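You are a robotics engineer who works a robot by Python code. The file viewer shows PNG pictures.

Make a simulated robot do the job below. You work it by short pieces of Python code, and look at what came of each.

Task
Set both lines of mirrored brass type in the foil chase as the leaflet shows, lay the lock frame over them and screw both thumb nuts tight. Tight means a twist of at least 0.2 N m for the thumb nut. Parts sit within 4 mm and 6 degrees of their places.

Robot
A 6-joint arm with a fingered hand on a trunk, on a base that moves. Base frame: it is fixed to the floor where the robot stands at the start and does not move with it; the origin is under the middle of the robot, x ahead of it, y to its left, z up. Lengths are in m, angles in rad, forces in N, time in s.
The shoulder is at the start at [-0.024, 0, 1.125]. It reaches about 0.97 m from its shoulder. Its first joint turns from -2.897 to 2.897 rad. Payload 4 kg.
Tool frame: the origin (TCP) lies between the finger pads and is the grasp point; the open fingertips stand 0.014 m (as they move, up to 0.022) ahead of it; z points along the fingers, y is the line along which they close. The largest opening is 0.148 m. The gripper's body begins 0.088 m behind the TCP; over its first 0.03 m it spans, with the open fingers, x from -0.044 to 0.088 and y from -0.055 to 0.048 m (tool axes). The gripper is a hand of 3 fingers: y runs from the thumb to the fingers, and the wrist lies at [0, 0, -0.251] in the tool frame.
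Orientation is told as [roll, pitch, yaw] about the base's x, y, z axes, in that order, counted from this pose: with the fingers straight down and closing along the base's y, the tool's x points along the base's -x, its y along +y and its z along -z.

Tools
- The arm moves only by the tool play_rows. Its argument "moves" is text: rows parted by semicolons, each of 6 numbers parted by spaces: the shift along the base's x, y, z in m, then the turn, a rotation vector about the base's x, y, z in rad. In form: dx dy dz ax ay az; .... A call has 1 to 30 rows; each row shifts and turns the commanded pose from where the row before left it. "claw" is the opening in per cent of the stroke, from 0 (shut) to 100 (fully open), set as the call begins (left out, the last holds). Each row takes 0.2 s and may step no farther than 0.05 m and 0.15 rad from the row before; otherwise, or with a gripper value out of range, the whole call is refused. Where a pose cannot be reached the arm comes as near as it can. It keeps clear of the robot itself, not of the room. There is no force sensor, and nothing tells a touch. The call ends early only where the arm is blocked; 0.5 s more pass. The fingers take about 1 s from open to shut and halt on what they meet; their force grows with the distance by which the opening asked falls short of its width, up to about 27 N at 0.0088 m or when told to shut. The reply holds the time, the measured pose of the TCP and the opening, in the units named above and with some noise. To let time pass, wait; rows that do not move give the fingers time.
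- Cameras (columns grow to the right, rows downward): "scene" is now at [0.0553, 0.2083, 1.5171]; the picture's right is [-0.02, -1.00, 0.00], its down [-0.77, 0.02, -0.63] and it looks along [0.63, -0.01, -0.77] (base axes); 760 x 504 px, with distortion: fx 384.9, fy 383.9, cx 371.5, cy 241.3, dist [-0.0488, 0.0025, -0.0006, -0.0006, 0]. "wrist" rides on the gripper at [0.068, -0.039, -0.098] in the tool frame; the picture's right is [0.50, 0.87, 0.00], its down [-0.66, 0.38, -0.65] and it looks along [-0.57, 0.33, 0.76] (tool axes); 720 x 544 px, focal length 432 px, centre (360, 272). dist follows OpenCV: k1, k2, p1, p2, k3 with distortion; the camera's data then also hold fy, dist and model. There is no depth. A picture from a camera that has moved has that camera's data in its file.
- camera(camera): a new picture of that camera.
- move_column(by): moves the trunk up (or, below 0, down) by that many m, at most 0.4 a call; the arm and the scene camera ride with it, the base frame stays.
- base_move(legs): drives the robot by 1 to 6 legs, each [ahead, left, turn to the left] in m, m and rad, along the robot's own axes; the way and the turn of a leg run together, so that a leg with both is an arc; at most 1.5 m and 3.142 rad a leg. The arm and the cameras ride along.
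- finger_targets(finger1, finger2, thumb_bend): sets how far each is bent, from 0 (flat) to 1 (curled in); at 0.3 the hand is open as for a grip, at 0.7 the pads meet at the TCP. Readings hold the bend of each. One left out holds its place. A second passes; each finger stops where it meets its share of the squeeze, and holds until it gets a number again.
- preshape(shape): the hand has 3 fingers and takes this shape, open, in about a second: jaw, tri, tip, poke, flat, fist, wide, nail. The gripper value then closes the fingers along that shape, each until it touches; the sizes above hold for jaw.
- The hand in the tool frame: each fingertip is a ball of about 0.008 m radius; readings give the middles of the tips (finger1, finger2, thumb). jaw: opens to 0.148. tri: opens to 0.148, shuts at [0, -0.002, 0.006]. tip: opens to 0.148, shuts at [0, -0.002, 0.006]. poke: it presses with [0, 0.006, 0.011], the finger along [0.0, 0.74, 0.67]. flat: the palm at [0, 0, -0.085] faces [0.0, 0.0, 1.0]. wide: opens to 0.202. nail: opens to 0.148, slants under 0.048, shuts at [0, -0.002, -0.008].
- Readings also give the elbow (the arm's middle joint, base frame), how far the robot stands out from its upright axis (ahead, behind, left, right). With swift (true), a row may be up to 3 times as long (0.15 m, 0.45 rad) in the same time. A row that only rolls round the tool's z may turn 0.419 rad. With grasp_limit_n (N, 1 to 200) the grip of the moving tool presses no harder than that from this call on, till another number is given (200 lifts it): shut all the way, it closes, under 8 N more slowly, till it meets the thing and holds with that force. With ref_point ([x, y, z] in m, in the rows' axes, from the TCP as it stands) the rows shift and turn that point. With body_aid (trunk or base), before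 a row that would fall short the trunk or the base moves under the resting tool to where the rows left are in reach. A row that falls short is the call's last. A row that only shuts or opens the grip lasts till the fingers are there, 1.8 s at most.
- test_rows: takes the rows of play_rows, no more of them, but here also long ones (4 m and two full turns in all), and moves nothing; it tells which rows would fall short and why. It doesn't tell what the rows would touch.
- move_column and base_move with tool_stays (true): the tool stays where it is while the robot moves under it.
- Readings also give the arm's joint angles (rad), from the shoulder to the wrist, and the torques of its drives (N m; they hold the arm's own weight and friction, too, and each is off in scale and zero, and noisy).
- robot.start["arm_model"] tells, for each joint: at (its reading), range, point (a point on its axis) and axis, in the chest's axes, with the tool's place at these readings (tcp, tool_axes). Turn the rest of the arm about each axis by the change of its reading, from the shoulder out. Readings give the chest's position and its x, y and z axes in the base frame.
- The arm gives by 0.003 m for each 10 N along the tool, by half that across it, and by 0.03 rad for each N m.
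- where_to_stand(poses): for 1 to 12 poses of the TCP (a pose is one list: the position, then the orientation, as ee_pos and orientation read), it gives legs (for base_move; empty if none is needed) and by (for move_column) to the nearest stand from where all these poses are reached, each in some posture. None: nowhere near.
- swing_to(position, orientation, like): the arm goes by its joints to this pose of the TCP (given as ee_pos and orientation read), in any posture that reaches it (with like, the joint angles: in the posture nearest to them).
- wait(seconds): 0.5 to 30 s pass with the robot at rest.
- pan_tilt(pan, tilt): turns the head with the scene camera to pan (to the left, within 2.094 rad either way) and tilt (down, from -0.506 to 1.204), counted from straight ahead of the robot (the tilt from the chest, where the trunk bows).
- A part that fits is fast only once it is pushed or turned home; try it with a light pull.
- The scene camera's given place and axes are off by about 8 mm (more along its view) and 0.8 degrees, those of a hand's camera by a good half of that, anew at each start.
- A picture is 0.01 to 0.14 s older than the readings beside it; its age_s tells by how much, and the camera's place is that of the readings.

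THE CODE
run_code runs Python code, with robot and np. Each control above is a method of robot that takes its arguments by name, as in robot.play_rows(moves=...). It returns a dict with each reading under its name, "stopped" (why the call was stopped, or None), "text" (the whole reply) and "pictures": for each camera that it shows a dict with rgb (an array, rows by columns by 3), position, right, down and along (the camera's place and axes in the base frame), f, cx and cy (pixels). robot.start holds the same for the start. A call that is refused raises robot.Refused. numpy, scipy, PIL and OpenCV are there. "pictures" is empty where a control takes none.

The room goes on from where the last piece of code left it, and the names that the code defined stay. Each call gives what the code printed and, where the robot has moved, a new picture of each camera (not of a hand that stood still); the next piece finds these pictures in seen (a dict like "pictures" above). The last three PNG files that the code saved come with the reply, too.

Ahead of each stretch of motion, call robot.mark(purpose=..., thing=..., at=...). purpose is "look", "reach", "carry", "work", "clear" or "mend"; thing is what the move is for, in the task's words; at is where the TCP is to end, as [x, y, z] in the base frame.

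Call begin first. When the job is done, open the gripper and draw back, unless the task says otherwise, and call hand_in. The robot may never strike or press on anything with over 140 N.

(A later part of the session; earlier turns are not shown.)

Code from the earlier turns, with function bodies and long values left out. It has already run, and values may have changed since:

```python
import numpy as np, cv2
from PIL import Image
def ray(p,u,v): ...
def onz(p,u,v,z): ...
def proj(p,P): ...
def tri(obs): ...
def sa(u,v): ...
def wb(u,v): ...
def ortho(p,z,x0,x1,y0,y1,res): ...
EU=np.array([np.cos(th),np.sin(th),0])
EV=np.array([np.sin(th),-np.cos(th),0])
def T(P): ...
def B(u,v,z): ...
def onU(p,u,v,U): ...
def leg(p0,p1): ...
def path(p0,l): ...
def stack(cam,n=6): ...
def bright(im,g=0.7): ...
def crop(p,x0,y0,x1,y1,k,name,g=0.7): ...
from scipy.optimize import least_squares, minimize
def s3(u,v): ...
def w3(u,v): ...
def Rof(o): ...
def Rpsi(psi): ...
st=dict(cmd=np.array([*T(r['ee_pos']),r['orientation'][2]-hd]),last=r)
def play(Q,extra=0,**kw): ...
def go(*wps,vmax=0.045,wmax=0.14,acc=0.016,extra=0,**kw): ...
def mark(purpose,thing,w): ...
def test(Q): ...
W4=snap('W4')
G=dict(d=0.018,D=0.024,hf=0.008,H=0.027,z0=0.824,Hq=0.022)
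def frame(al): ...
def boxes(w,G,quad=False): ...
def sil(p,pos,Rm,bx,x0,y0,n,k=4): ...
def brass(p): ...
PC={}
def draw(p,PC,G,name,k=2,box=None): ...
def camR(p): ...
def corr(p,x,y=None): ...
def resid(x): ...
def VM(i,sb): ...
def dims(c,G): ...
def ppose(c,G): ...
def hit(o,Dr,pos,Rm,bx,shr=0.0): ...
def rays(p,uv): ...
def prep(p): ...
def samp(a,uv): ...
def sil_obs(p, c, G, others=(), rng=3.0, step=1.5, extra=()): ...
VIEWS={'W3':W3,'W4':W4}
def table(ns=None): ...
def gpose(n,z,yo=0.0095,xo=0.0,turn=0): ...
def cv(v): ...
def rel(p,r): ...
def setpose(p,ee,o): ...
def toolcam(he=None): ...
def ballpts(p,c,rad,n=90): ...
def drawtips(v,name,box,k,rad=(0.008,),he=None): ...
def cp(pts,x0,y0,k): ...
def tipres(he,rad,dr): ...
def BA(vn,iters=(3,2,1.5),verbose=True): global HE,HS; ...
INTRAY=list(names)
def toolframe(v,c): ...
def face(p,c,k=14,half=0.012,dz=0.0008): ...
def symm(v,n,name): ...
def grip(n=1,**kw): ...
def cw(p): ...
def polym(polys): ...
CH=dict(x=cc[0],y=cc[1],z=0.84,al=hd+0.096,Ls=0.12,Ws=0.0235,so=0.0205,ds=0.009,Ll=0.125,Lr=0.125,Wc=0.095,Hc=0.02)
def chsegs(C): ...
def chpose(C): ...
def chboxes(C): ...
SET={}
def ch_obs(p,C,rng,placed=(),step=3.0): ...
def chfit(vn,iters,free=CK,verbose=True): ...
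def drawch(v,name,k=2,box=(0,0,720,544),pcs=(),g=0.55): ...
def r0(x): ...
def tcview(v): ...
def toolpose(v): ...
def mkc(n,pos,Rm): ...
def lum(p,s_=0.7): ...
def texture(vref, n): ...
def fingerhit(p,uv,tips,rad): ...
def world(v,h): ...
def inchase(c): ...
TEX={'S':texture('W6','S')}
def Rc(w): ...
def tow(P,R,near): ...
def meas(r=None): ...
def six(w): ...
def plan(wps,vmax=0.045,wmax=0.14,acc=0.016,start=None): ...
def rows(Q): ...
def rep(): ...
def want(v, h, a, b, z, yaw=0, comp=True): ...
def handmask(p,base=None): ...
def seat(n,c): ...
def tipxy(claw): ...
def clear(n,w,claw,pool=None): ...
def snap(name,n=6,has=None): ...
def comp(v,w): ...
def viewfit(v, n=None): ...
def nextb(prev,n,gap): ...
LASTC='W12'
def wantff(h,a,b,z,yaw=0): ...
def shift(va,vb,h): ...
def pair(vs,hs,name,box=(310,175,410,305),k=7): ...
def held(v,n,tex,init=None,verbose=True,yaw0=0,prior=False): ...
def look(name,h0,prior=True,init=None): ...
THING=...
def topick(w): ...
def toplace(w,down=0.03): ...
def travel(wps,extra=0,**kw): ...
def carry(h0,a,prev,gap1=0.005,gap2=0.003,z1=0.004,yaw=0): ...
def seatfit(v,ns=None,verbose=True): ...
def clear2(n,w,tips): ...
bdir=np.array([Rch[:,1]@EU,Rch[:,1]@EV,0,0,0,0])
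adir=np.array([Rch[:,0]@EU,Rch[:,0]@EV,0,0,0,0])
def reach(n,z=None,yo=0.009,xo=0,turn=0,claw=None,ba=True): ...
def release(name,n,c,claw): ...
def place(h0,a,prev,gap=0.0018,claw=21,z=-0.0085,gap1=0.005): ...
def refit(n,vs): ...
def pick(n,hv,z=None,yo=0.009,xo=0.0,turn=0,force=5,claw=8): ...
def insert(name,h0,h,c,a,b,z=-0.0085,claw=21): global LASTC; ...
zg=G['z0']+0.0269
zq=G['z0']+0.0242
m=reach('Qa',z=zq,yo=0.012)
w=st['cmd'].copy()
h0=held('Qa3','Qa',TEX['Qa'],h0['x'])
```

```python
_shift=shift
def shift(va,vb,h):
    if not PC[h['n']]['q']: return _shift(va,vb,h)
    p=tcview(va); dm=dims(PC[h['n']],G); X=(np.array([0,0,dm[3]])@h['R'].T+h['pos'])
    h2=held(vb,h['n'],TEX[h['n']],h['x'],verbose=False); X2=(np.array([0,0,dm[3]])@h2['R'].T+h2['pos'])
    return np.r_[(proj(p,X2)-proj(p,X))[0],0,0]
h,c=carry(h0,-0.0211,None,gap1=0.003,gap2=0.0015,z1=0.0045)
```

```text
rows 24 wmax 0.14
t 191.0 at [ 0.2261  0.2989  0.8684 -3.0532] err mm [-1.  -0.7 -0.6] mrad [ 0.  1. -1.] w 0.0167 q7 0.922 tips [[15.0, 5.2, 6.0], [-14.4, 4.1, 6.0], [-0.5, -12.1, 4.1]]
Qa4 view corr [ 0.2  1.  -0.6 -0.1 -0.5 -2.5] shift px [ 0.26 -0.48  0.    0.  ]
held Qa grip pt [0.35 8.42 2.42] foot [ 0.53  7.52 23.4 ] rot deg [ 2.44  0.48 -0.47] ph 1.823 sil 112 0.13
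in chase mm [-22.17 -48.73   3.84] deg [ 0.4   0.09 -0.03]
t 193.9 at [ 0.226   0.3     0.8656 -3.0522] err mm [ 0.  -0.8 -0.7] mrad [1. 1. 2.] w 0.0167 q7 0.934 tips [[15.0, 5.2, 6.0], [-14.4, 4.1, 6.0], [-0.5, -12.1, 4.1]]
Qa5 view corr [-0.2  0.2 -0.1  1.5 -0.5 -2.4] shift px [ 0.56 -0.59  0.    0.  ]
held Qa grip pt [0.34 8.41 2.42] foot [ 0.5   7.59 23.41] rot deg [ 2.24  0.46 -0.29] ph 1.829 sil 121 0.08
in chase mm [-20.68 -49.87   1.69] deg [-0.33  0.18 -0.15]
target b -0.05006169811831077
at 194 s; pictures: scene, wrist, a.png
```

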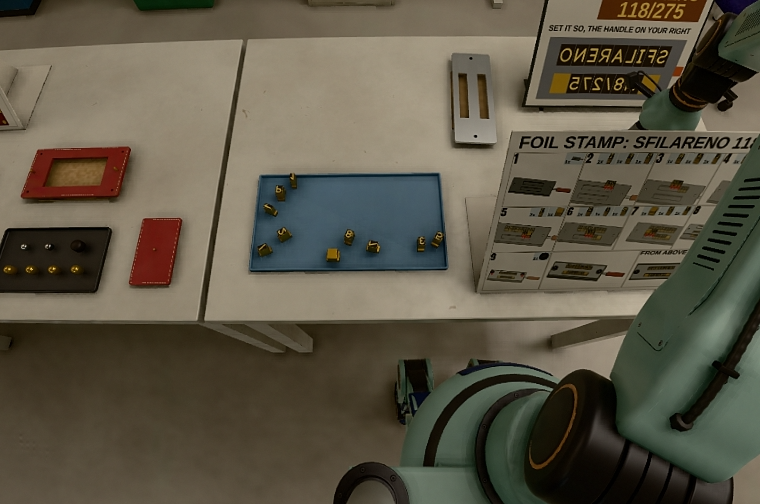

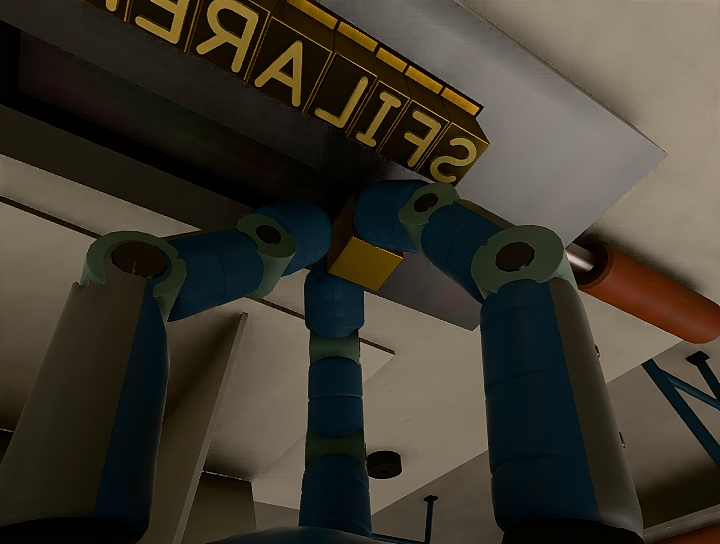

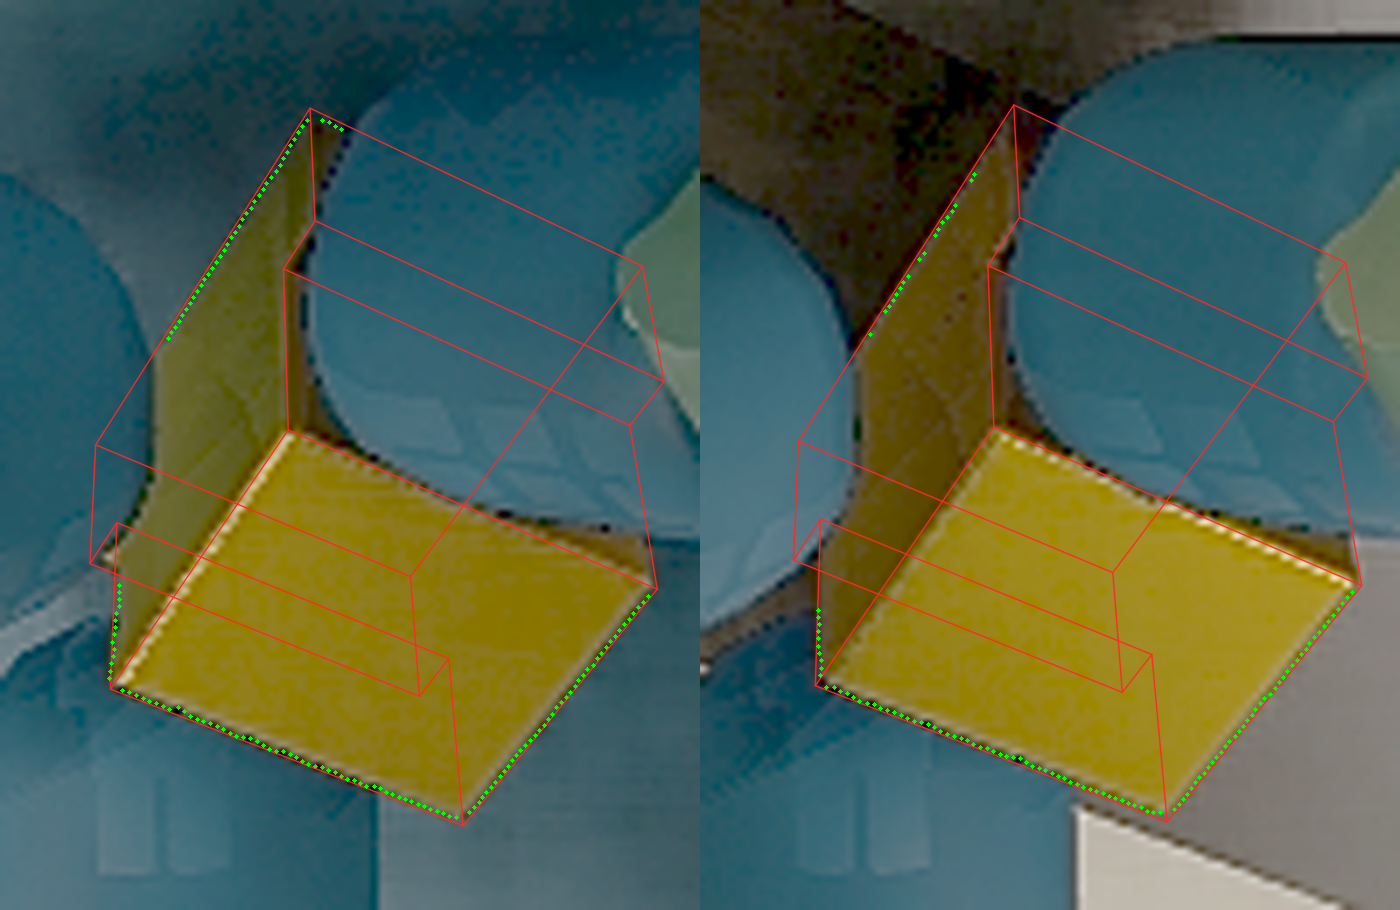

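```python
def quadfit(v,n):
    p=cv(v); c=SET[n]; cp_,Rch=chpose(CH); x=np.r_[c['a'],c['b'],c['al']-CH['al']]
    def mk(x): P=cp_+Rch@[x[0],x[1],-CH['ds']]; return dict(c,x=P[0],y=P[1],z=P[2],al=CH['al']+x[2],a=x[0],b=x[1])
    for rng in(6,3,1.5):
        o=sil_obs(p,mk(x),G,[d for k,d in SET.items() if k!=n],rng,step=1.0)
        if o is None: return
        ok=(o[0]@dims(c,G))[:,2]>G['hf']+0.002; o=[a[ok] for a in o]
        if ok.sum()<30: return
        def res(x):
            pos,Rm=ppose(mk(x),G); return ((proj(p,(o[0]@dims(c,G))@Rm.T+pos)-o[2])*o[1]).sum(1)+G['bias']
        so=least_squares(res,x,x_scale=[1e-3,1e-3,.03],loss='cauchy',f_scale=0.5); x=so.x
    c.update(mk(x)); c['e']=float(np.median(np.abs(so.fun)))
def release(name,n,c,claw):
    mark('clear',THING[n],st['cmd']); r=grip(claw=claw)
    if min(abs(r['fingertips'][0][0]),abs(r['fingertips'][1][0]))<0.0172: print('FINGERS NOT OPEN')
    p=snap(name,has=[]); p['mask']=handmask(p); p['sig']=(0.0007,0.002); seat(n,c); SET[n]['b']-=0.001; p['placed']=list(SET.values()); chfit([name],(6,2.5,1.5),free=[],verbose=False)
    if PC[n]['q']: quadfit(name,n)
    seatfit(name); drawch(name,'a.png',4,(240,120,620,400),[d for d in SET.values() if d['a']*SET[n]['a']>0])
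h,c=insert('Qa6',h0,h,c,-0.0211,nextb(None,'Qa',0.0016),z=-0.006,claw=19)
```

```text
t 197.4 at [ 0.2269  0.3007  0.8594 -3.0532] err mm [1.  0.4 0.8] mrad [0. 1. 2.] w 0.0167 q7 0.934 tips [[15.0, 5.2, 6.0], [-14.4, 4.1, 6.0], [-0.5, -12.1, 4.1]]
Qa6i view corr [-1.3  0.6 -0.9  0.8 -0.7 -2. ] shift px [ 0.12 -0.21  0.    0.  ]
held Qa grip pt [0.34 8.38 2.36] foot [ 0.5   7.54 23.35] rot deg [ 2.3   0.44 -0.28] ph 1.822 sil 138 0.09
in chase mm [-20.74 -49.78  -5.33] deg [-0.27  0.16 -0.19]
t 198.8 at [ 0.227   0.3003  0.8595 -3.0532] err mm [ 1.1 -0.   0.9] mrad [-0. -1.  1.] w 0.0291 q7 0.934 tips [[18.5, 12.4, 5.2], [-18.4, 11.1, 5.7], [0.0, -22.4, 5.4]]
tips [[0.0185, 0.0124, 0.0052], [-0.0184, 0.0111, 0.0057], [0.0, -0.0224, 0.0054]] [0.62, 0.62, 0.62] None
[-0.01] S a20.5 b-54.35 y0.3 e0.66 [0.57] F a20.7 b-40.99 y0.2 e0.31 [0.26] I a20.4 b-29.99 y-0.1 e0.34 [0.52] L a21.2 b-19.01 y-0.8 e0.41 [0.43] A a20.8 b-5.17 y-0.6 e0.40 [-0.47] R a21.0 b8.67 y0.2 e0.29 [0.22] E a20.3 b22.06 y0.0 e0.26 [0.05] N a20.2 b35.60 y-0.3 e0.35 [0.60] O a21.0 b51.00 y0.1 e0.16 | left 2.26
[2.13] Qa a-21.7 b-49.43 y-0.7 e0.17 | left 100.99
at 199 s; pictures: scene, wrist, a.png
```

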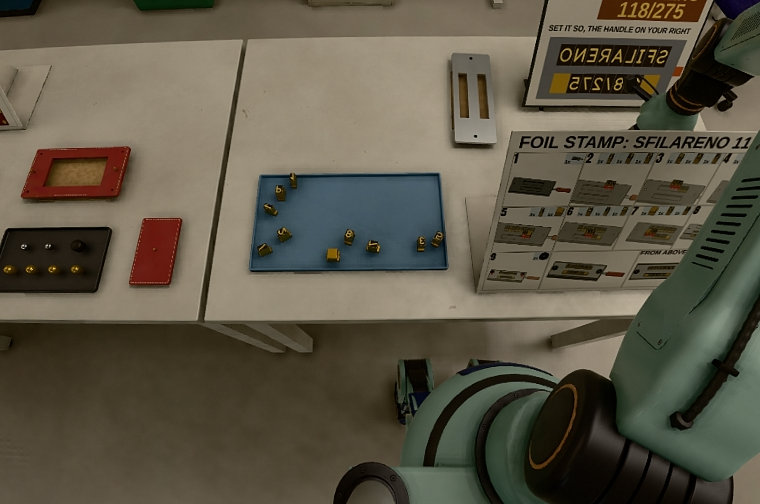

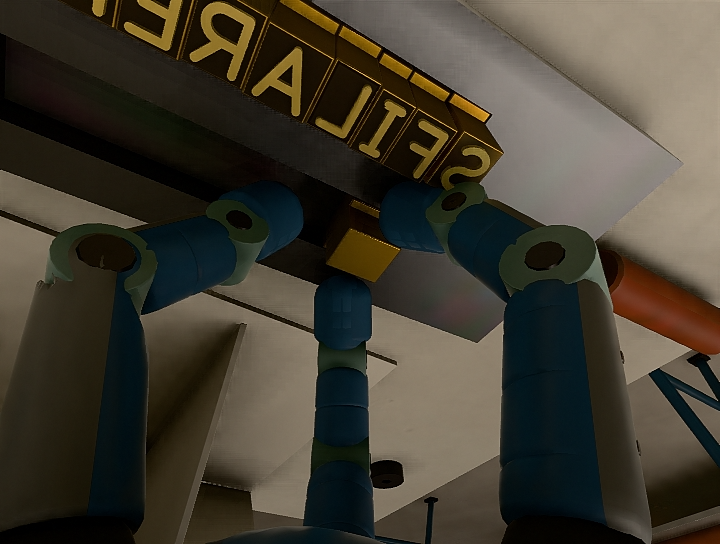

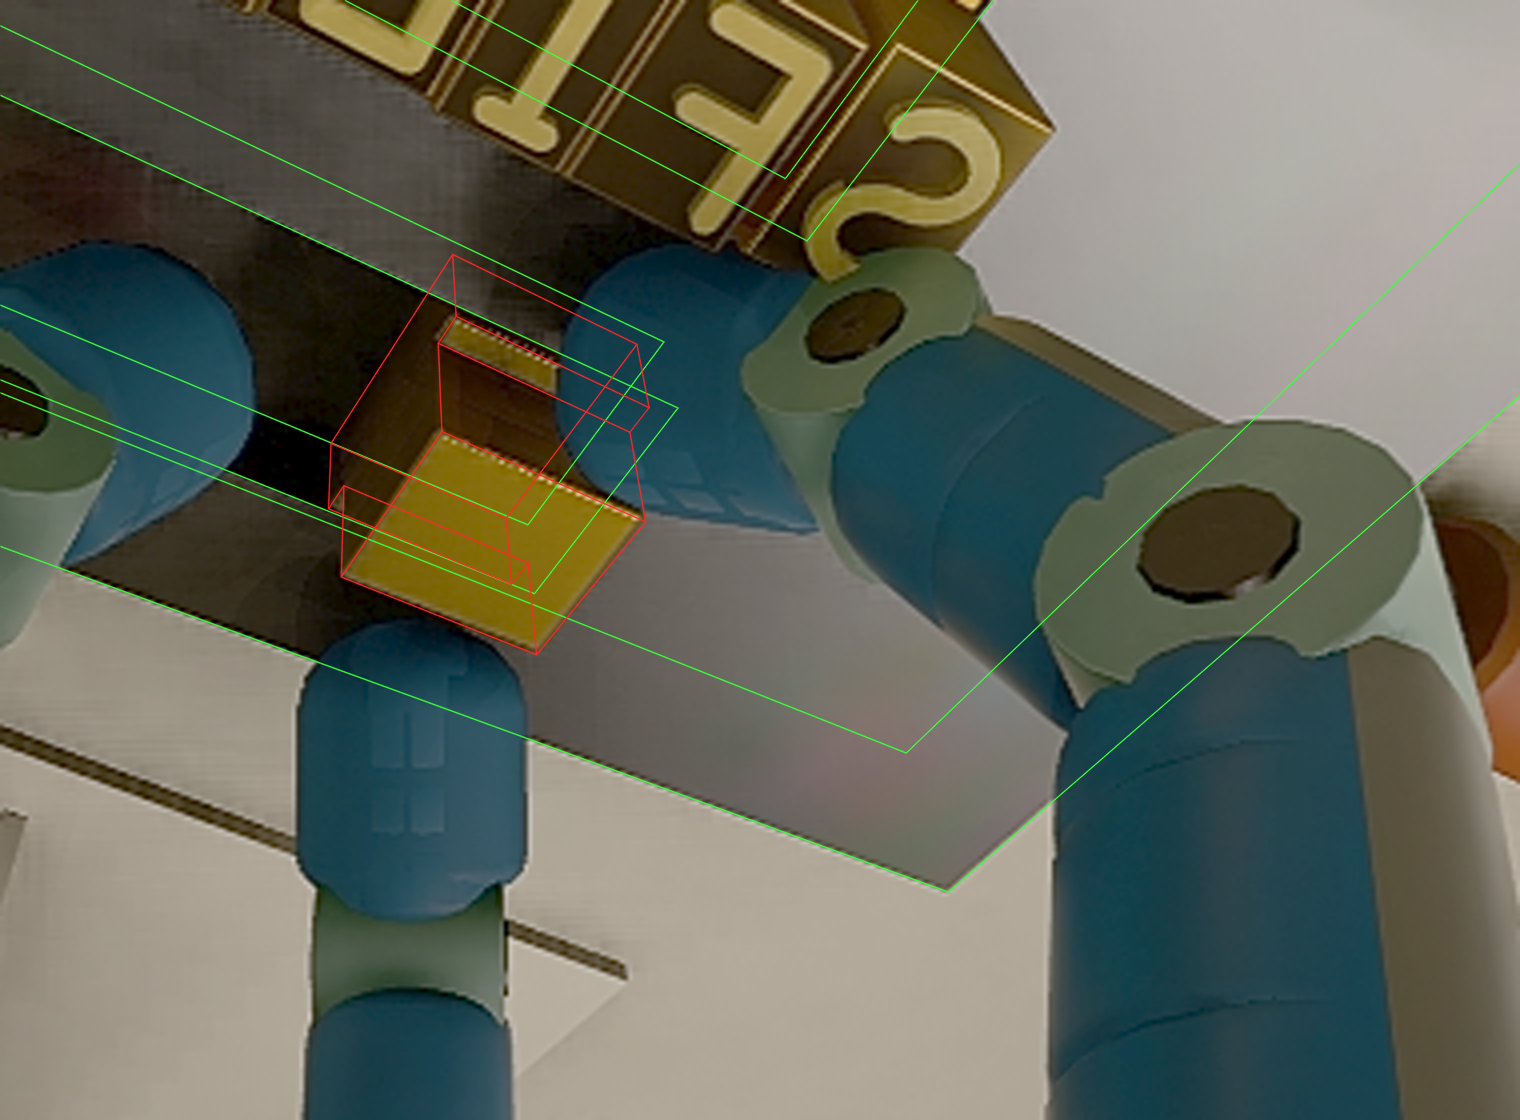

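```python
_topick=topick
def topick(w):
    wps=_topick(w); c=st['cmd']; a=six(wps[0])-adir*0.0006
    return [c-adir*0.0006+[0,0,0.004,0,0,0],a]+wps[1:]
zg2=G['z0']+0.0277
m=reach('one_b',z=zg2,yo=0.0095)
Image.fromarray(np.hstack([face(cv(v),PC[n],14) for v,n in(('one_b1','one_b'),('R1','one_a'),('Qa1','two'),('I1','seven'),('A1','five'))])).save('b.png')
```

```text
rows 22 wmax 0.14
t 203.7 at [ 0.9389  0.1736  0.8746 -1.9542] err mm [ 0.1  2.8 -0.5] mrad [ 2. -4.  1.] w 0.0278 q7 1.344 tips [[19.5, 10.7, 6.3], [-18.4, 11.1, 5.7], [0.0, -22.4, 5.4]]
one_b1 corr [-0.5  1.7  0.2 -0.4 -2.1 -0.4] one_b n 114 mad 0.30 in tool [-0.8  8.5 50.8] yaw 0.1
one_b  [0.9351 0.18  ] al 68.1 w 8.96
[ 0.0053 -0.0005 -0.0078  0.0027  0.0049  0.0053] 0.8240551433000116
['2.5 one_b', '1.4 one_b', '19.1 one_b']
at 204 s; pictures: scene, wrist, b.png
```

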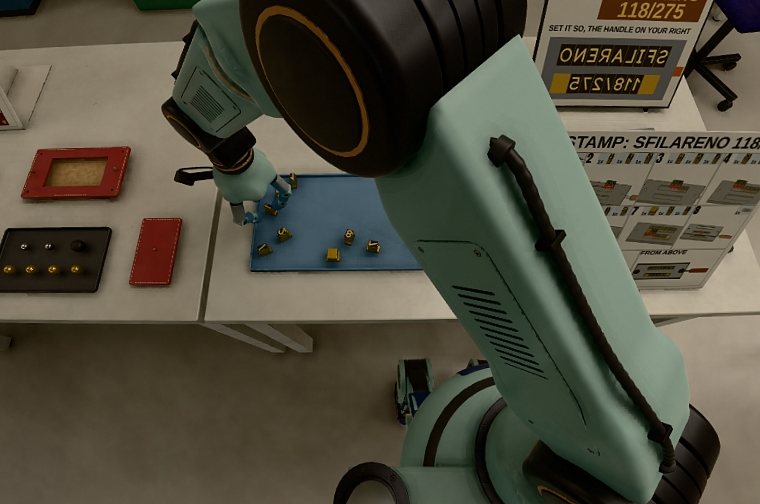

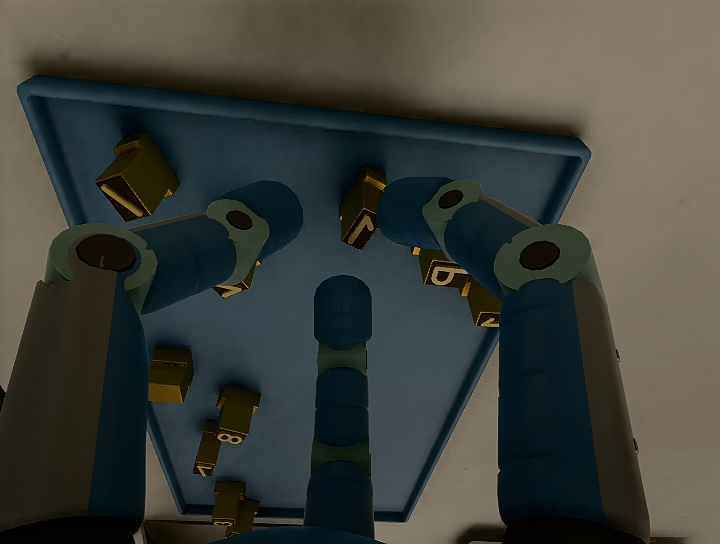

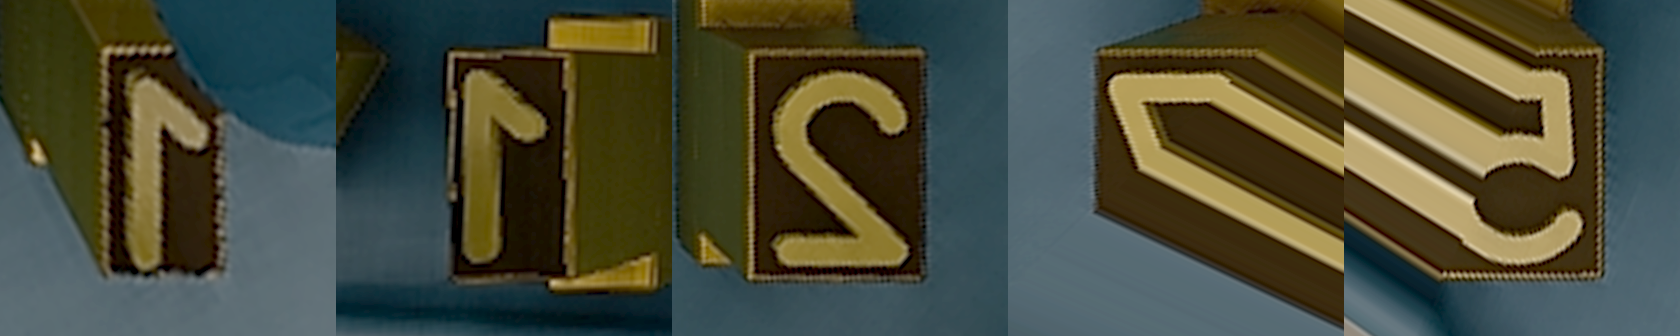

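```python
def pick(n,hv,z=None,yo=0.009,xo=0.0,turn=0,force=5,claw=7):
    w=comp(hv,gpose(n,z or zg,yo,xo,turn)); go(w,acc=0.012)
    snap(n+'2'); viewfit(n+'2',n); refit(n,[n+'2',hv]); TEX[n]=texture(n+'2',n)
    a,b=toolframe(n+'2',PC[n])
    if abs(a[0]-xo)>0.0015 or abs(a[1]-yo)>0.0018: print('OFF'); return None
    r=grip(claw=claw,grasp_limit_n=force)
    if r['width']<claw*0.00148+0.002: print('LIGHT GRIP')
    snap(n+'3',3); snap(n+'3'); h=held(n+'3',n,TEX[n],np.r_[0,0.0085,0.003,0,0,0] if PC[n]['q'] else None,yaw0=turn); pair([n+'3'],[h],'a.png'); return h
h0=pick('one_b','one_b1',z=zg2,yo=0.0095,xo=0.0004)
```

```text
t 204.6 at [ 0.9374  0.1703  0.8521 -1.9542] err mm [-0.7  0.8 -0. ] mrad [ 0. -4.  0.] w 0.0278 q7 1.351 tips [[19.5, 10.7, 6.3], [-18.4, 11.1, 5.7], [0.0, -22.4, 5.4]]
one_b2 corr [ 0.9 -0.5 -0.2 -0.9 -2.  -1.9] one_b n 123 mad 0.19 in tool [ 0.6  9.  27.9] yaw -0.2
refit one_b al 68.7 w 9.01 mad 0.17
t 209.8 at [ 0.9374  0.1703  0.8524 -1.9542] err mm [-0.6  0.7  0.3] mrad [ 0. -4. -2.] w 0.0181 q7 1.349 tips [[15.4, 6.3, 4.2], [-14.6, 5.5, 4.6], [-0.5, -13.4, 3.9]]
tips [[0.0154, 0.0063, 0.0042], [-0.0146, 0.0055, 0.0046], [-0.0005, -0.0134, 0.0039]] [0.66, 0.66, 0.66] None
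held one_b grip pt [-0.26  5.76  6.05] foot [ 0.03  5.31 27.04] rot deg [ 1.22  0.81 -0.89] ph 0.153 sil 159 0.21
at 210 s; pictures: scene, wrist, a.png
```

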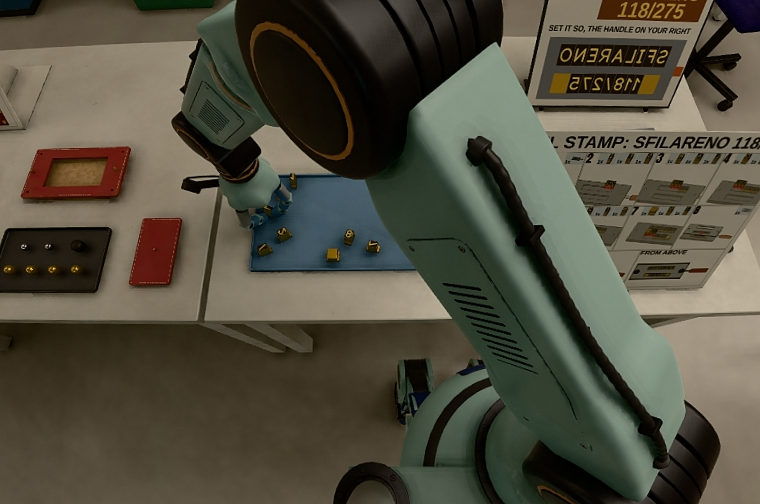

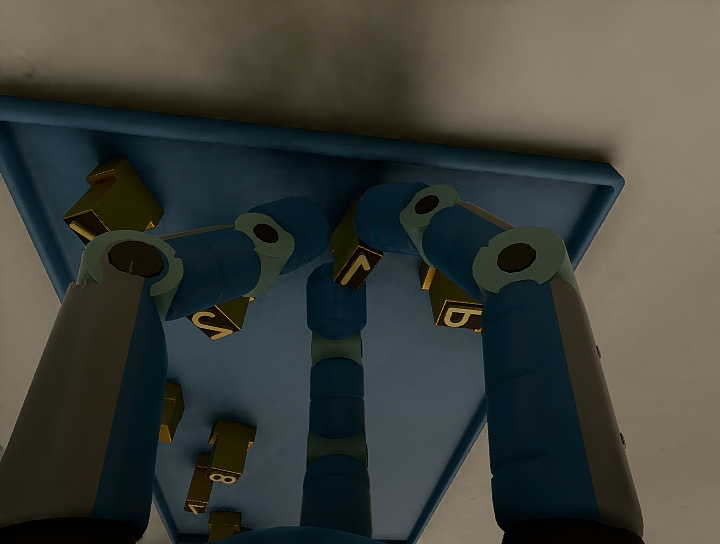

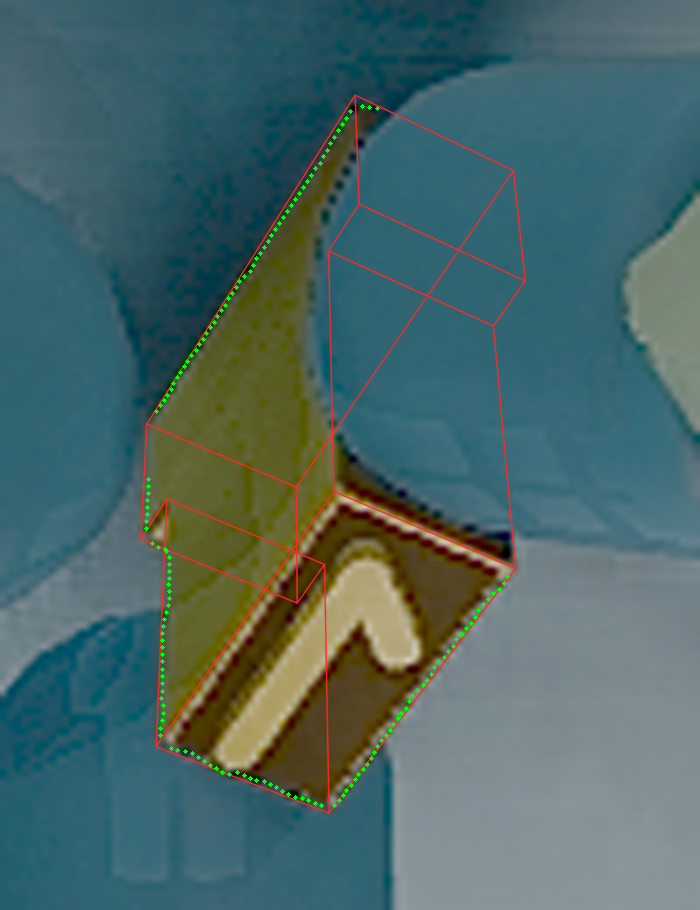

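```python
def insert(name,h0,h,c,a,b,z=-0.0085,claw=21,push=0.0):
    global LASTC
    n=h0['n']; p,_=inchase(c); _,Rch=chpose(CH); d=Rch@[np.clip(a-p[0],-.001,.001),np.clip(b-p[1],-.001,.001),0]
    w1=st['cmd'].copy(); w1[:2]+=[d@EU,d@EV]; w2=w1.copy(); w2[2]=st['cmd'][2]+z-p[2]
    Q=[st['cmd'],w1]+[w1+(w2-w1)*t for t in(0.08,0.3,0.7,1)]
    if push: Q[-1]=Q[-1]-bdir*push*0.4; Q.append(w2-bdir*push)
    play(np.array(Q)); rep()
    hb=h; h,c=look(name+'i',hb); p,rv=inchase(c); sh=shift(hb['v'],name+'i',hb)
    if p[2]>z+0.002 or np.hypot(*sh[:2])>3.0: print('NOT IN'); drawch(name+'i','a.png',5,(260,140,560,380),[c]); return h,c
    LASTC=name+'i'; release(name+'r',n,c,claw); return h,c
def place(h0,a,prev,gap=0.0008,claw=18,z=-0.008,gap1=0.004,push=0):
    n=h0['n']; h,c=carry(h0,a,prev,gap1=gap1,gap2=gap,z1=0.0045); p,rv=inchase(c)
    if abs(p[0]-a)<0.001 and abs(p[1]-nextb(prev,n,gap))<0.001 and 0.0003<p[2]<0.003 and np.abs(rv).max()<0.03: return insert(n+'6',h0,h,c,a,nextb(prev,n,gap),z,claw,push)
    print('NOT INSERTED'); return h,c
def release(name,n,c,claw):
    mark('clear',THING[n],st['cmd']); r=grip(claw=claw)
    if min(abs(r['fingertips'][0][0]),abs(r['fingertips'][1][0]))<0.0168: print('FINGERS NOT OPEN')
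    p=snap(name,has=[]); p['mask']=handmask(p); p['sig']=(0.0007,0.002); seat(n,c); SET[n]['b']-=0.0007; p['placed']=list(SET.values()); chfit([name],(6,2.5,1.5),free=[],verbose=False)
    for m in SET:
        if PC[m]['q'] and abs(SET[m]['b']-SET[n]['b'])<0.04: quadfit(name,m)
    seatfit(name); drawch(name,'a.png',4,(240,80,620,380),[d for d in SET.values() if d['a']*SET[n]['a']>0])
h,c=place(h0,-0.0211,'Qa',gap=0.0007,push=0.0015)
```

```text
rows 22 wmax 0.14
t 215.1 at [ 0.2407  0.2993  0.8713 -3.0593] err mm [-0.7  0.2 -1. ] mrad [ 2. -2.  1.] w 0.0182 q7 0.934 tips [[14.3, 6.6, 5.0], [-13.3, 6.0, 4.8], [-0.5, -13.4, 3.9]]
one_b4 view corr [-0.3  1.3 -0.2  1.5 -1.  -0.6] shift px [ 0.22 -0.3   0.01 -0.  ]
held one_b grip pt [-0.16  5.78  6.13] foot [ 0.11  5.31 27.12] rot deg [ 1.29  0.73 -0.61] ph 0.226 sil 113 0.32
in chase mm [-21.42 -32.06   3.32] deg [ 0.07 -0.05 -0.13]
t 217.1 at [ 0.2394  0.3003  0.8685 -3.0593] err mm [ 0.8  0.6 -1.7] mrad [-0. -2. -1.] w 0.0182 q7 0.932 tips [[14.3, 6.6, 5.0], [-13.3, 6.0, 4.8], [-0.5, -13.4, 3.9]]
one_b5 view corr [-0.9  0.9  0.6  1.5 -0.6 -0.3] shift px [ 0.23 -0.31  0.01 -0.  ]
held one_b grip pt [-0.16  5.8   6.14] foot [ 0.1   5.35 27.13] rot deg [ 1.22  0.73 -0.81] ph 0.223 sil 114 0.19
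in chase mm [-20.55 -34.07   1.24] deg [-0.02 -0.04  0.09]
target b -0.034840997874614615
t 221.0 at [ 0.2375  0.2996  0.8611 -3.0593] err mm [1.2 0.2 0.2] mrad [-0. -2. -1.] w 0.0182 q7 0.929 tips [[14.3, 6.6, 5.0], [-13.3, 6.0, 4.8], [-0.5, -13.4, 3.9]]
one_b6i view corr [-0.8  0.2 -1.2  1.4 -0.7 -0.7] shift px [-0.18 -0.19 -0.   -0.  ]
held one_b grip pt [-0.15  5.54  6.17] foot [ 0.11  4.61 27.14] rot deg [ 2.53  0.72 -0.79] ph 0.222 sil 105 0.19
in chase mm [-20.78 -35.51  -7.92] deg [ 1.29 -0.04  0.04]
t 222.1 at [ 0.2378  0.2991  0.8614 -3.0593] err mm [ 1.4 -0.2  0.5] mrad [-0. -2. -1.] w 0.0263 q7 0.929 tips [[18.5, 9.9, 5.8], [-18.8, 10.9, 6.4], [-0.2, -20.6, 7.2]]
tips [[0.0185, 0.0099, 0.0058], [-0.0188, 0.0109, 0.0064], [-0.0002, -0.0206, 0.0072]] [0.63, 0.63, 0.63] None
[-0.02] S a20.5 b-54.35 y0.3 e0.66 [0.57] F a20.7 b-40.99 y0.2 e0.54 [0.19] I a20.5 b-30.06 y-0.2 e0.36 [0.49] L a21.3 b-19.11 y-0.7 e0.42 [0.40] A a20.8 b-5.29 y-0.6 e0.39 [0.40] R a21.4 b9.41 y-0.2 e0.35 [-0.51] E a20.3 b22.06 y0.0 e0.26 [0.05] N a20.2 b35.60 y-0.3 e0.35 [0.60] O a21.0 b51.00 y0.1 e0.16 | left 2.26
[1.21] Qa a-21.7 b-50.41 y0.1 e0.10 [0.41] one_b a-21.4 b-36.11 y0.3 e0.25 | left 92.61
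at 222 s; pictures: scene, wrist, a.png
```

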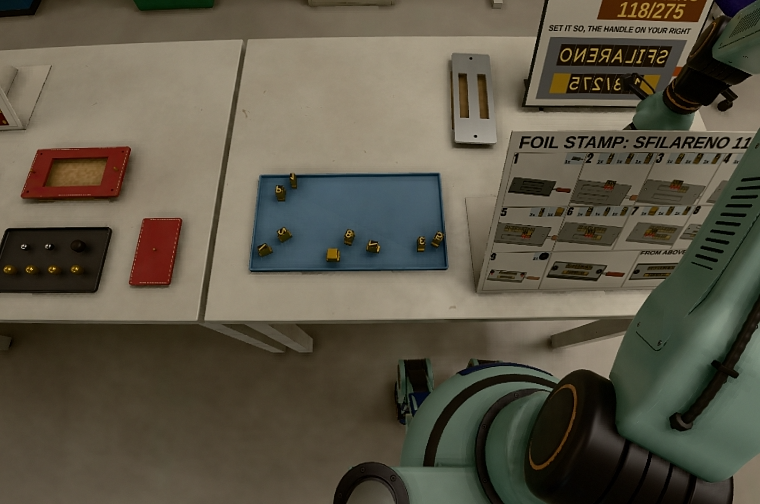

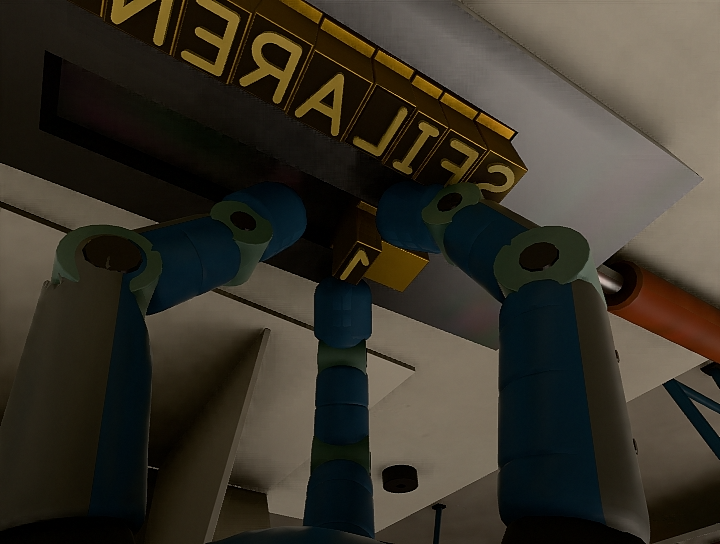

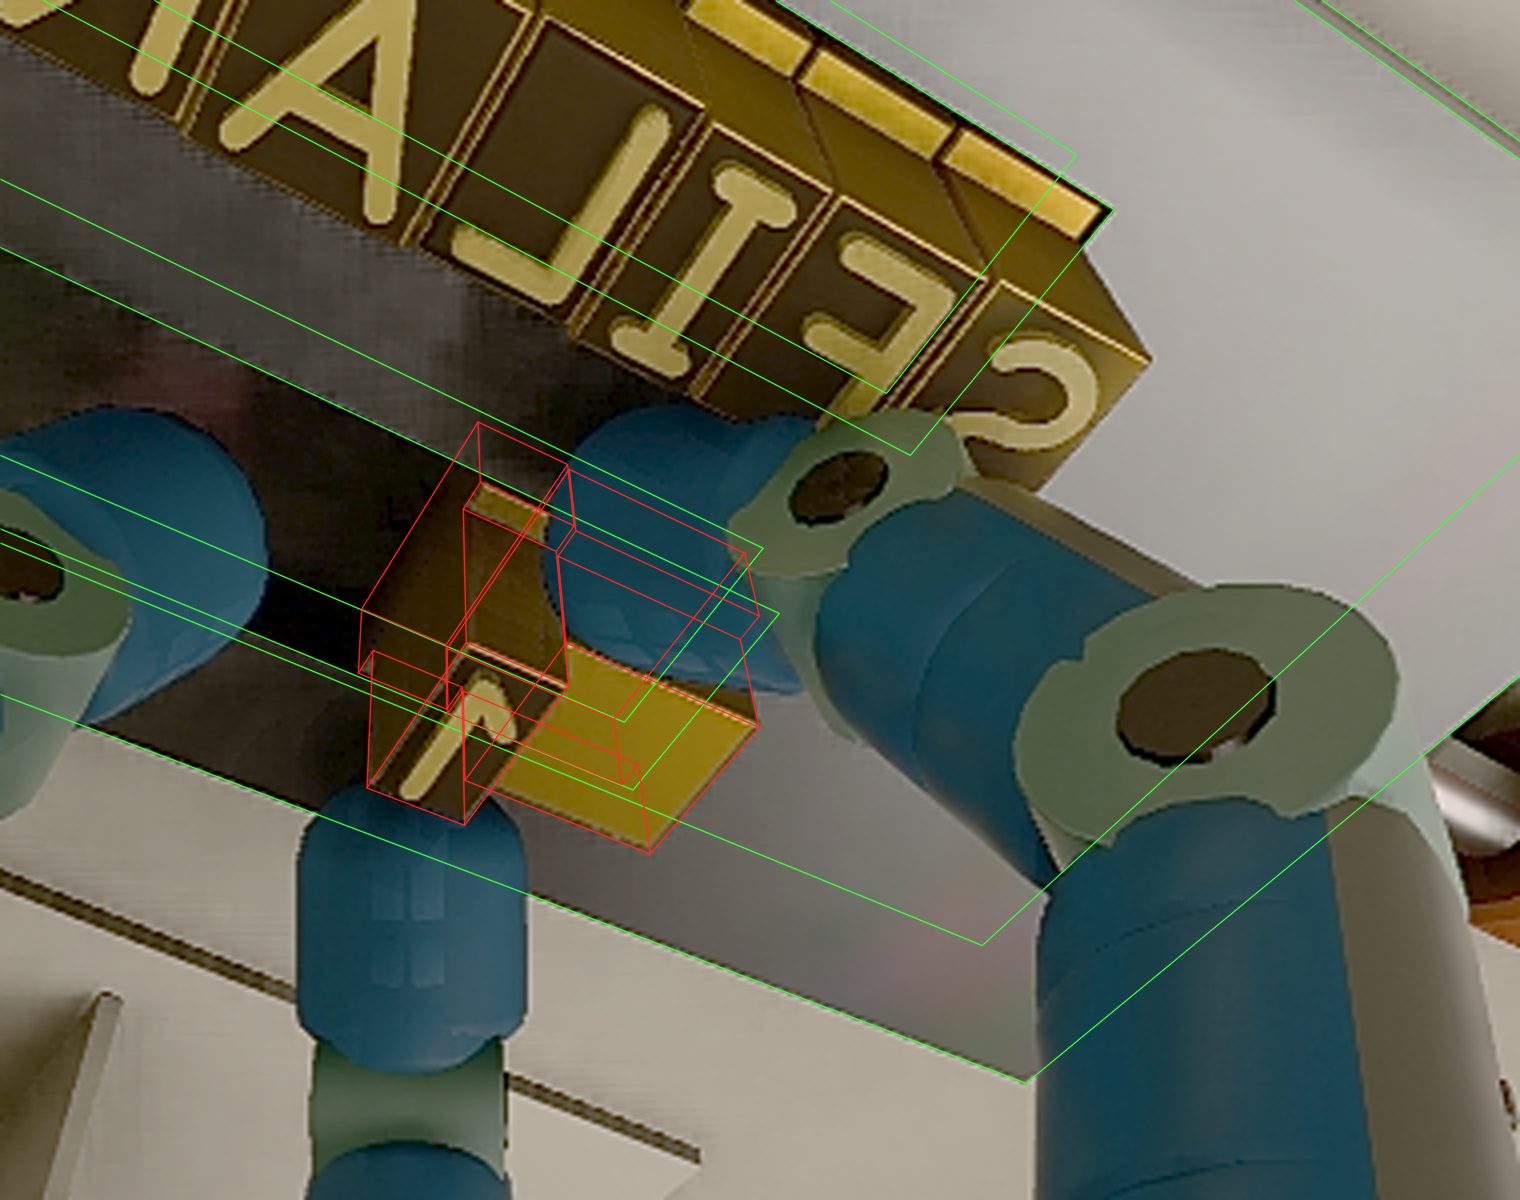

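```python
import inspect
table(INTRAY)
```

```text
one_a  [0.8961 0.2437] al 183.8 w 9.21
P      [0.9184 0.2161] al 178.6 w 13.07
two    [0.9043 0.1294] al 125.2 w 12.83
slash  [0.9371 0.0989] al 114.8 w 10.12
Qb     [0.8126 0.0908] al 87.8 w 18.76
eight  [0.7837 0.1254] al -20.1 w 12.68
seven  [0.7403 0.1066] al 78.4 w 12.37
three  [0.6533 0.1131] al 180.9 w 12.07
five   [0.6222 0.1224] al 149.8 w 13.77
at 222 s; pictures: none, as the robot has not moved
```

```python
print(st['last']['fingertips'])
for xo in (-0.001,0,0.001):
    print(xo,clear2('one_a',gpose('one_a',zg2,0.0095,xo,0),st['last']['fingertips']))
print(gpose('one_a',zg2,0.0095,0,0))
```

```text
[[0.0185, 0.0099, 0.0058], [-0.0188, 0.0109, 0.0064], [-0.0002, -0.0206, 0.0072]]
-0.001 ['2.5 one_a', '0.8 one_a', '17.2 one_a']
0 ['1.5 one_a', '1.8 one_a', '17.2 one_a']
0.001 ['0.5 one_a', '2.8 one_a', '17.2 one_a']
[0.8867 0.2443 0.8517 0.0671]
at 222 s; pictures: none, as the robot has not moved
```

```python
m=reach('one_a',z=zg2,yo=0.0095); print(m)
```

```text
rows 27 wmax 0.14
t 227.9 at [0.887  0.2445 0.8758 0.0658] err mm [0.3 0.1 0.7] mrad [-1. -3. -1.] w 0.0269 q7 -0.859 tips [[19.2, 11.1, 6.3], [-18.8, 10.9, 6.4], [-0.2, -20.6, 7.2]]
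one_a1 corr [ 0.3 -0.3 -0.4 -0.3  0.3  0.9] one_a n 104 mad 0.12 in tool [ 0.7  9.1 51.4] yaw -0.0
one_a  [0.8961 0.2436] al 183.8 w 9.23
[ 0.0053 -0.0005 -0.0077  0.0026  0.005   0.0051] 0.8240670570651065
['2.2 one_a', '1.8 one_a', '17.2 one_a']
1.8
at 228 s; pictures: scene, wrist
```

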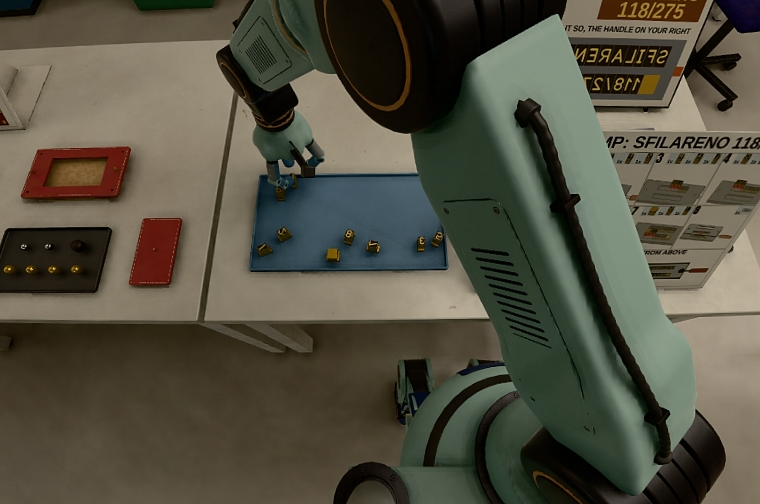

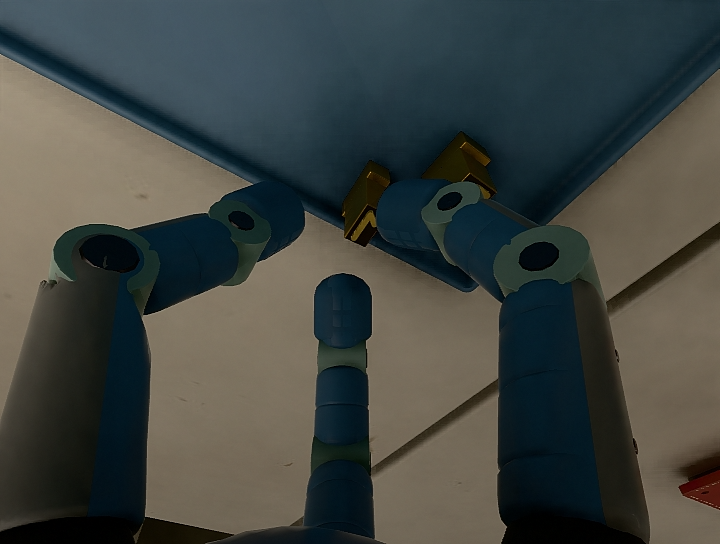

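```python
h0=pick('one_a','one_a1',z=zg2,yo=0.0095,force=5,claw=7)
```

```text
t 228.9 at [0.8872 0.2453 0.8512 0.0638] err mm [ 1.   1.5 -0. ] mrad [-3. -3. -0.] w 0.0269 q7 -0.855 tips [[19.2, 11.1, 6.3], [-18.8, 10.9, 6.4], [-0.2, -20.6, 7.2]]
one_a2 corr [-1.1  0.4  0.3 -0.5  0.5  0.1] one_a n 117 mad 0.22 in tool [ 0.3  9.8 27.4] yaw -0.1
refit one_a al 183.7 w 9.19 mad 0.14
t 234.1 at [0.8872 0.2452 0.8513 0.0638] err mm [0.9 1.3 0.1] mrad [-3. -3. -0.] w 0.0165 q7 -0.855 tips [[14.2, 5.8, 4.7], [-13.6, 6.3, 6.2], [-0.1, -12.3, 3.7]]
tips [[0.0142, 0.0058, 0.0047], [-0.0136, 0.0063, 0.0062], [-0.0001, -0.0123, 0.0037]] [0.66, 0.66, 0.66] None
held one_a grip pt [0.09 6.12 5.68] foot [ 0.47  5.85 26.68] rot deg [0.75 1.04 0.64] ph 0.153 sil 145 0.18
at 235 s; pictures: scene, wrist, a.png
```

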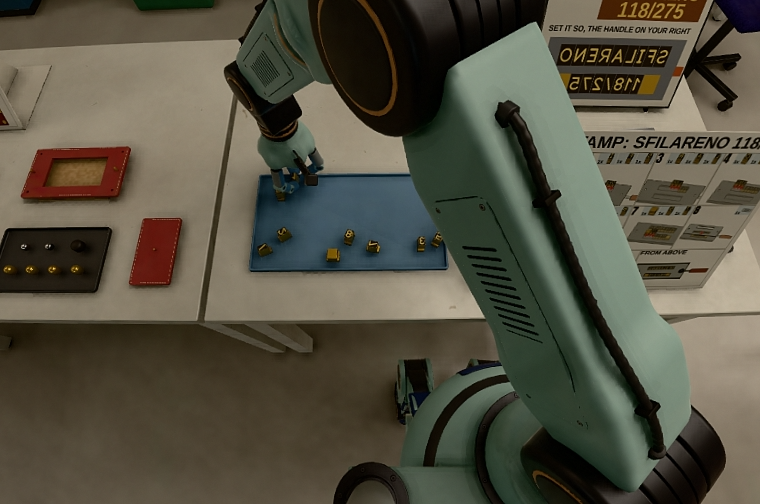

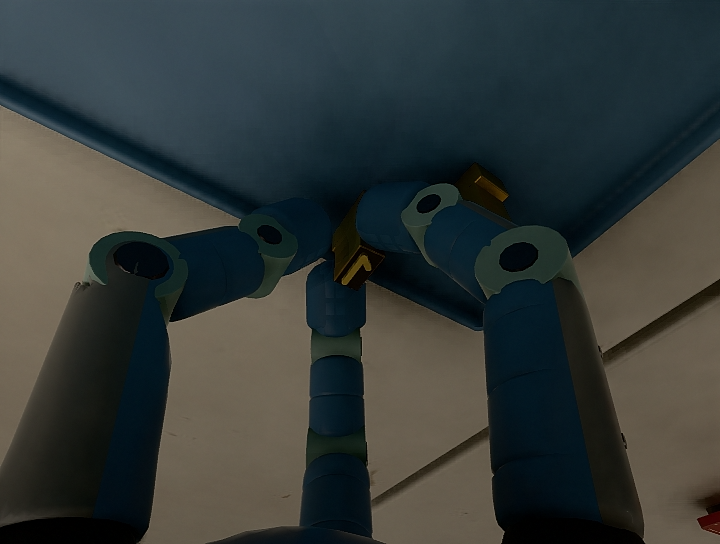

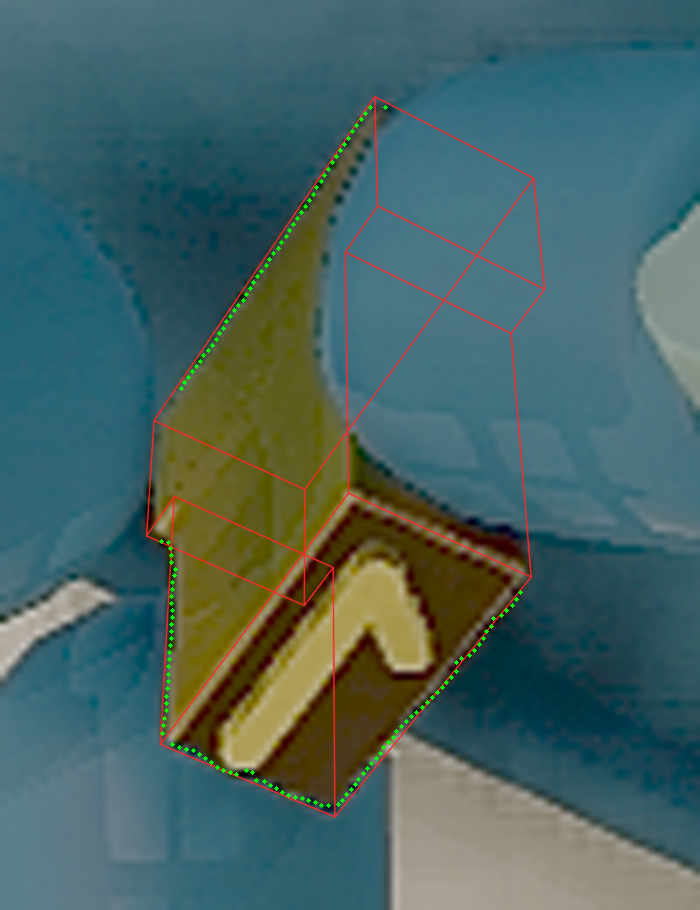

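```python
h,c=place(h0,-0.0211,'one_b',gap=0.0007,claw=18,z=-0.008,push=0.001)
```

```text
rows 28 wmax 0.14
t 240.6 at [ 0.2487  0.299   0.8716 -3.0313] err mm [-1.   1.6 -1.3] mrad [ 4.  6. -2.] w 0.0165 q7 0.915 tips [[14.2, 5.8, 4.7], [-13.6, 6.3, 6.2], [-0.1, -12.3, 3.7]]
one_a4 view corr [ 0.2  1.2  0.6  0.  -0.6 -1.5] shift px [ 0.37 -0.12 -0.04 -0.01]
held one_a grip pt [0.08 6.26 5.84] foot [ 0.5   5.86 26.83] rot deg [1.09 1.14 0.7 ] ph 0.413 sil 91 0.23
in chase mm [-20.4  -23.82   4.61] deg [0.59 0.17 0.1 ]
t 242.6 at [ 0.2477  0.2984  0.8706 -3.0302] err mm [0.3 1.5 1.1] mrad [ 7. -1. -4.] w 0.0165 q7 0.915 tips [[14.2, 5.8, 4.7], [-13.6, 6.3, 6.2], [-0.1, -12.3, 3.7]]
one_a5 view corr [-0.8  1.1 -1.5  0.8 -1.3 -1.9] shift px [ 0.52  0.18 -0.02  0.01]
held one_a grip pt [0.08 6.27 5.88] foot [ 0.51  5.86 26.87] rot deg [1.13 1.16 0.67] ph 0.403 sil 101 0.21
in chase mm [-21.24 -25.94   1.58] deg [ 0.02 -0.36  0.18]
target b -0.02633599735252224
t 246.0 at [ 0.2466  0.2968  0.8596 -3.0302] err mm [ 0.6 -0.4 -0.3] mrad [ 7. -1. -4.] w 0.0165 q7 0.913 tips [[14.2, 5.8, 4.7], [-13.7, 4.8, 5.3], [-0.1, -12.3, 3.7]]
one_a6i view corr [-0.3 -0.2 -0.5  1.  -1.1 -1.6] shift px [-0.56 -0.55 -0.    0.  ]
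held one_a grip pt [0.06 6.07 6.  ] foot [ 0.54  5.55 26.99] rot deg [1.45 1.29 1.19] ph 0.401 sil 96 0.21
in chase mm [-21.62 -26.86  -8.62] deg [ 0.32 -0.49 -0.32]
t 247.3 at [ 0.2465  0.2966  0.8599 -3.0302] err mm [ 0.5 -0.6  0. ] mrad [ 7. -1. -4.] w 0.0274 q7 0.913 tips [[17.8, 11.8, 6.3], [-17.9, 11.6, 4.8], [0.5, -21.3, 6.4]]
tips [[0.0178, 0.0118, 0.0063], [-0.0179, 0.0116, 0.0048], [0.0005, -0.0213, 0.0064]] [0.63, 0.63, 0.63] None
[-0.01] S a20.5 b-54.35 y0.3 e0.50 [0.57] F a20.7 b-40.99 y0.2 e0.57 [0.19] I a20.5 b-30.06 y-0.2 e0.52 [0.57] L a21.2 b-19.04 y-0.5 e0.43 [0.39] A a20.8 b-5.24 y-0.4 e0.39 [0.37] R a21.3 b9.43 y-0.2 e0.34 [-0.53] E a20.3 b22.06 y0.0 e0.26 [0.04] N a20.2 b35.60 y-0.3 e0.35 [0.60] O a21.0 b51.00 y0.1 e0.16 | left 2.26
[1.26] Qa a-21.7 b-50.36 y0.1 e0.06 [0.43] one_b a-21.5 b-36.07 y0.6 e0.24 [0.05] one_a a-21.7 b-26.94 y-0.4 e0.40 | left 83.34
at 247 s; pictures: scene, wrist, a.png
```

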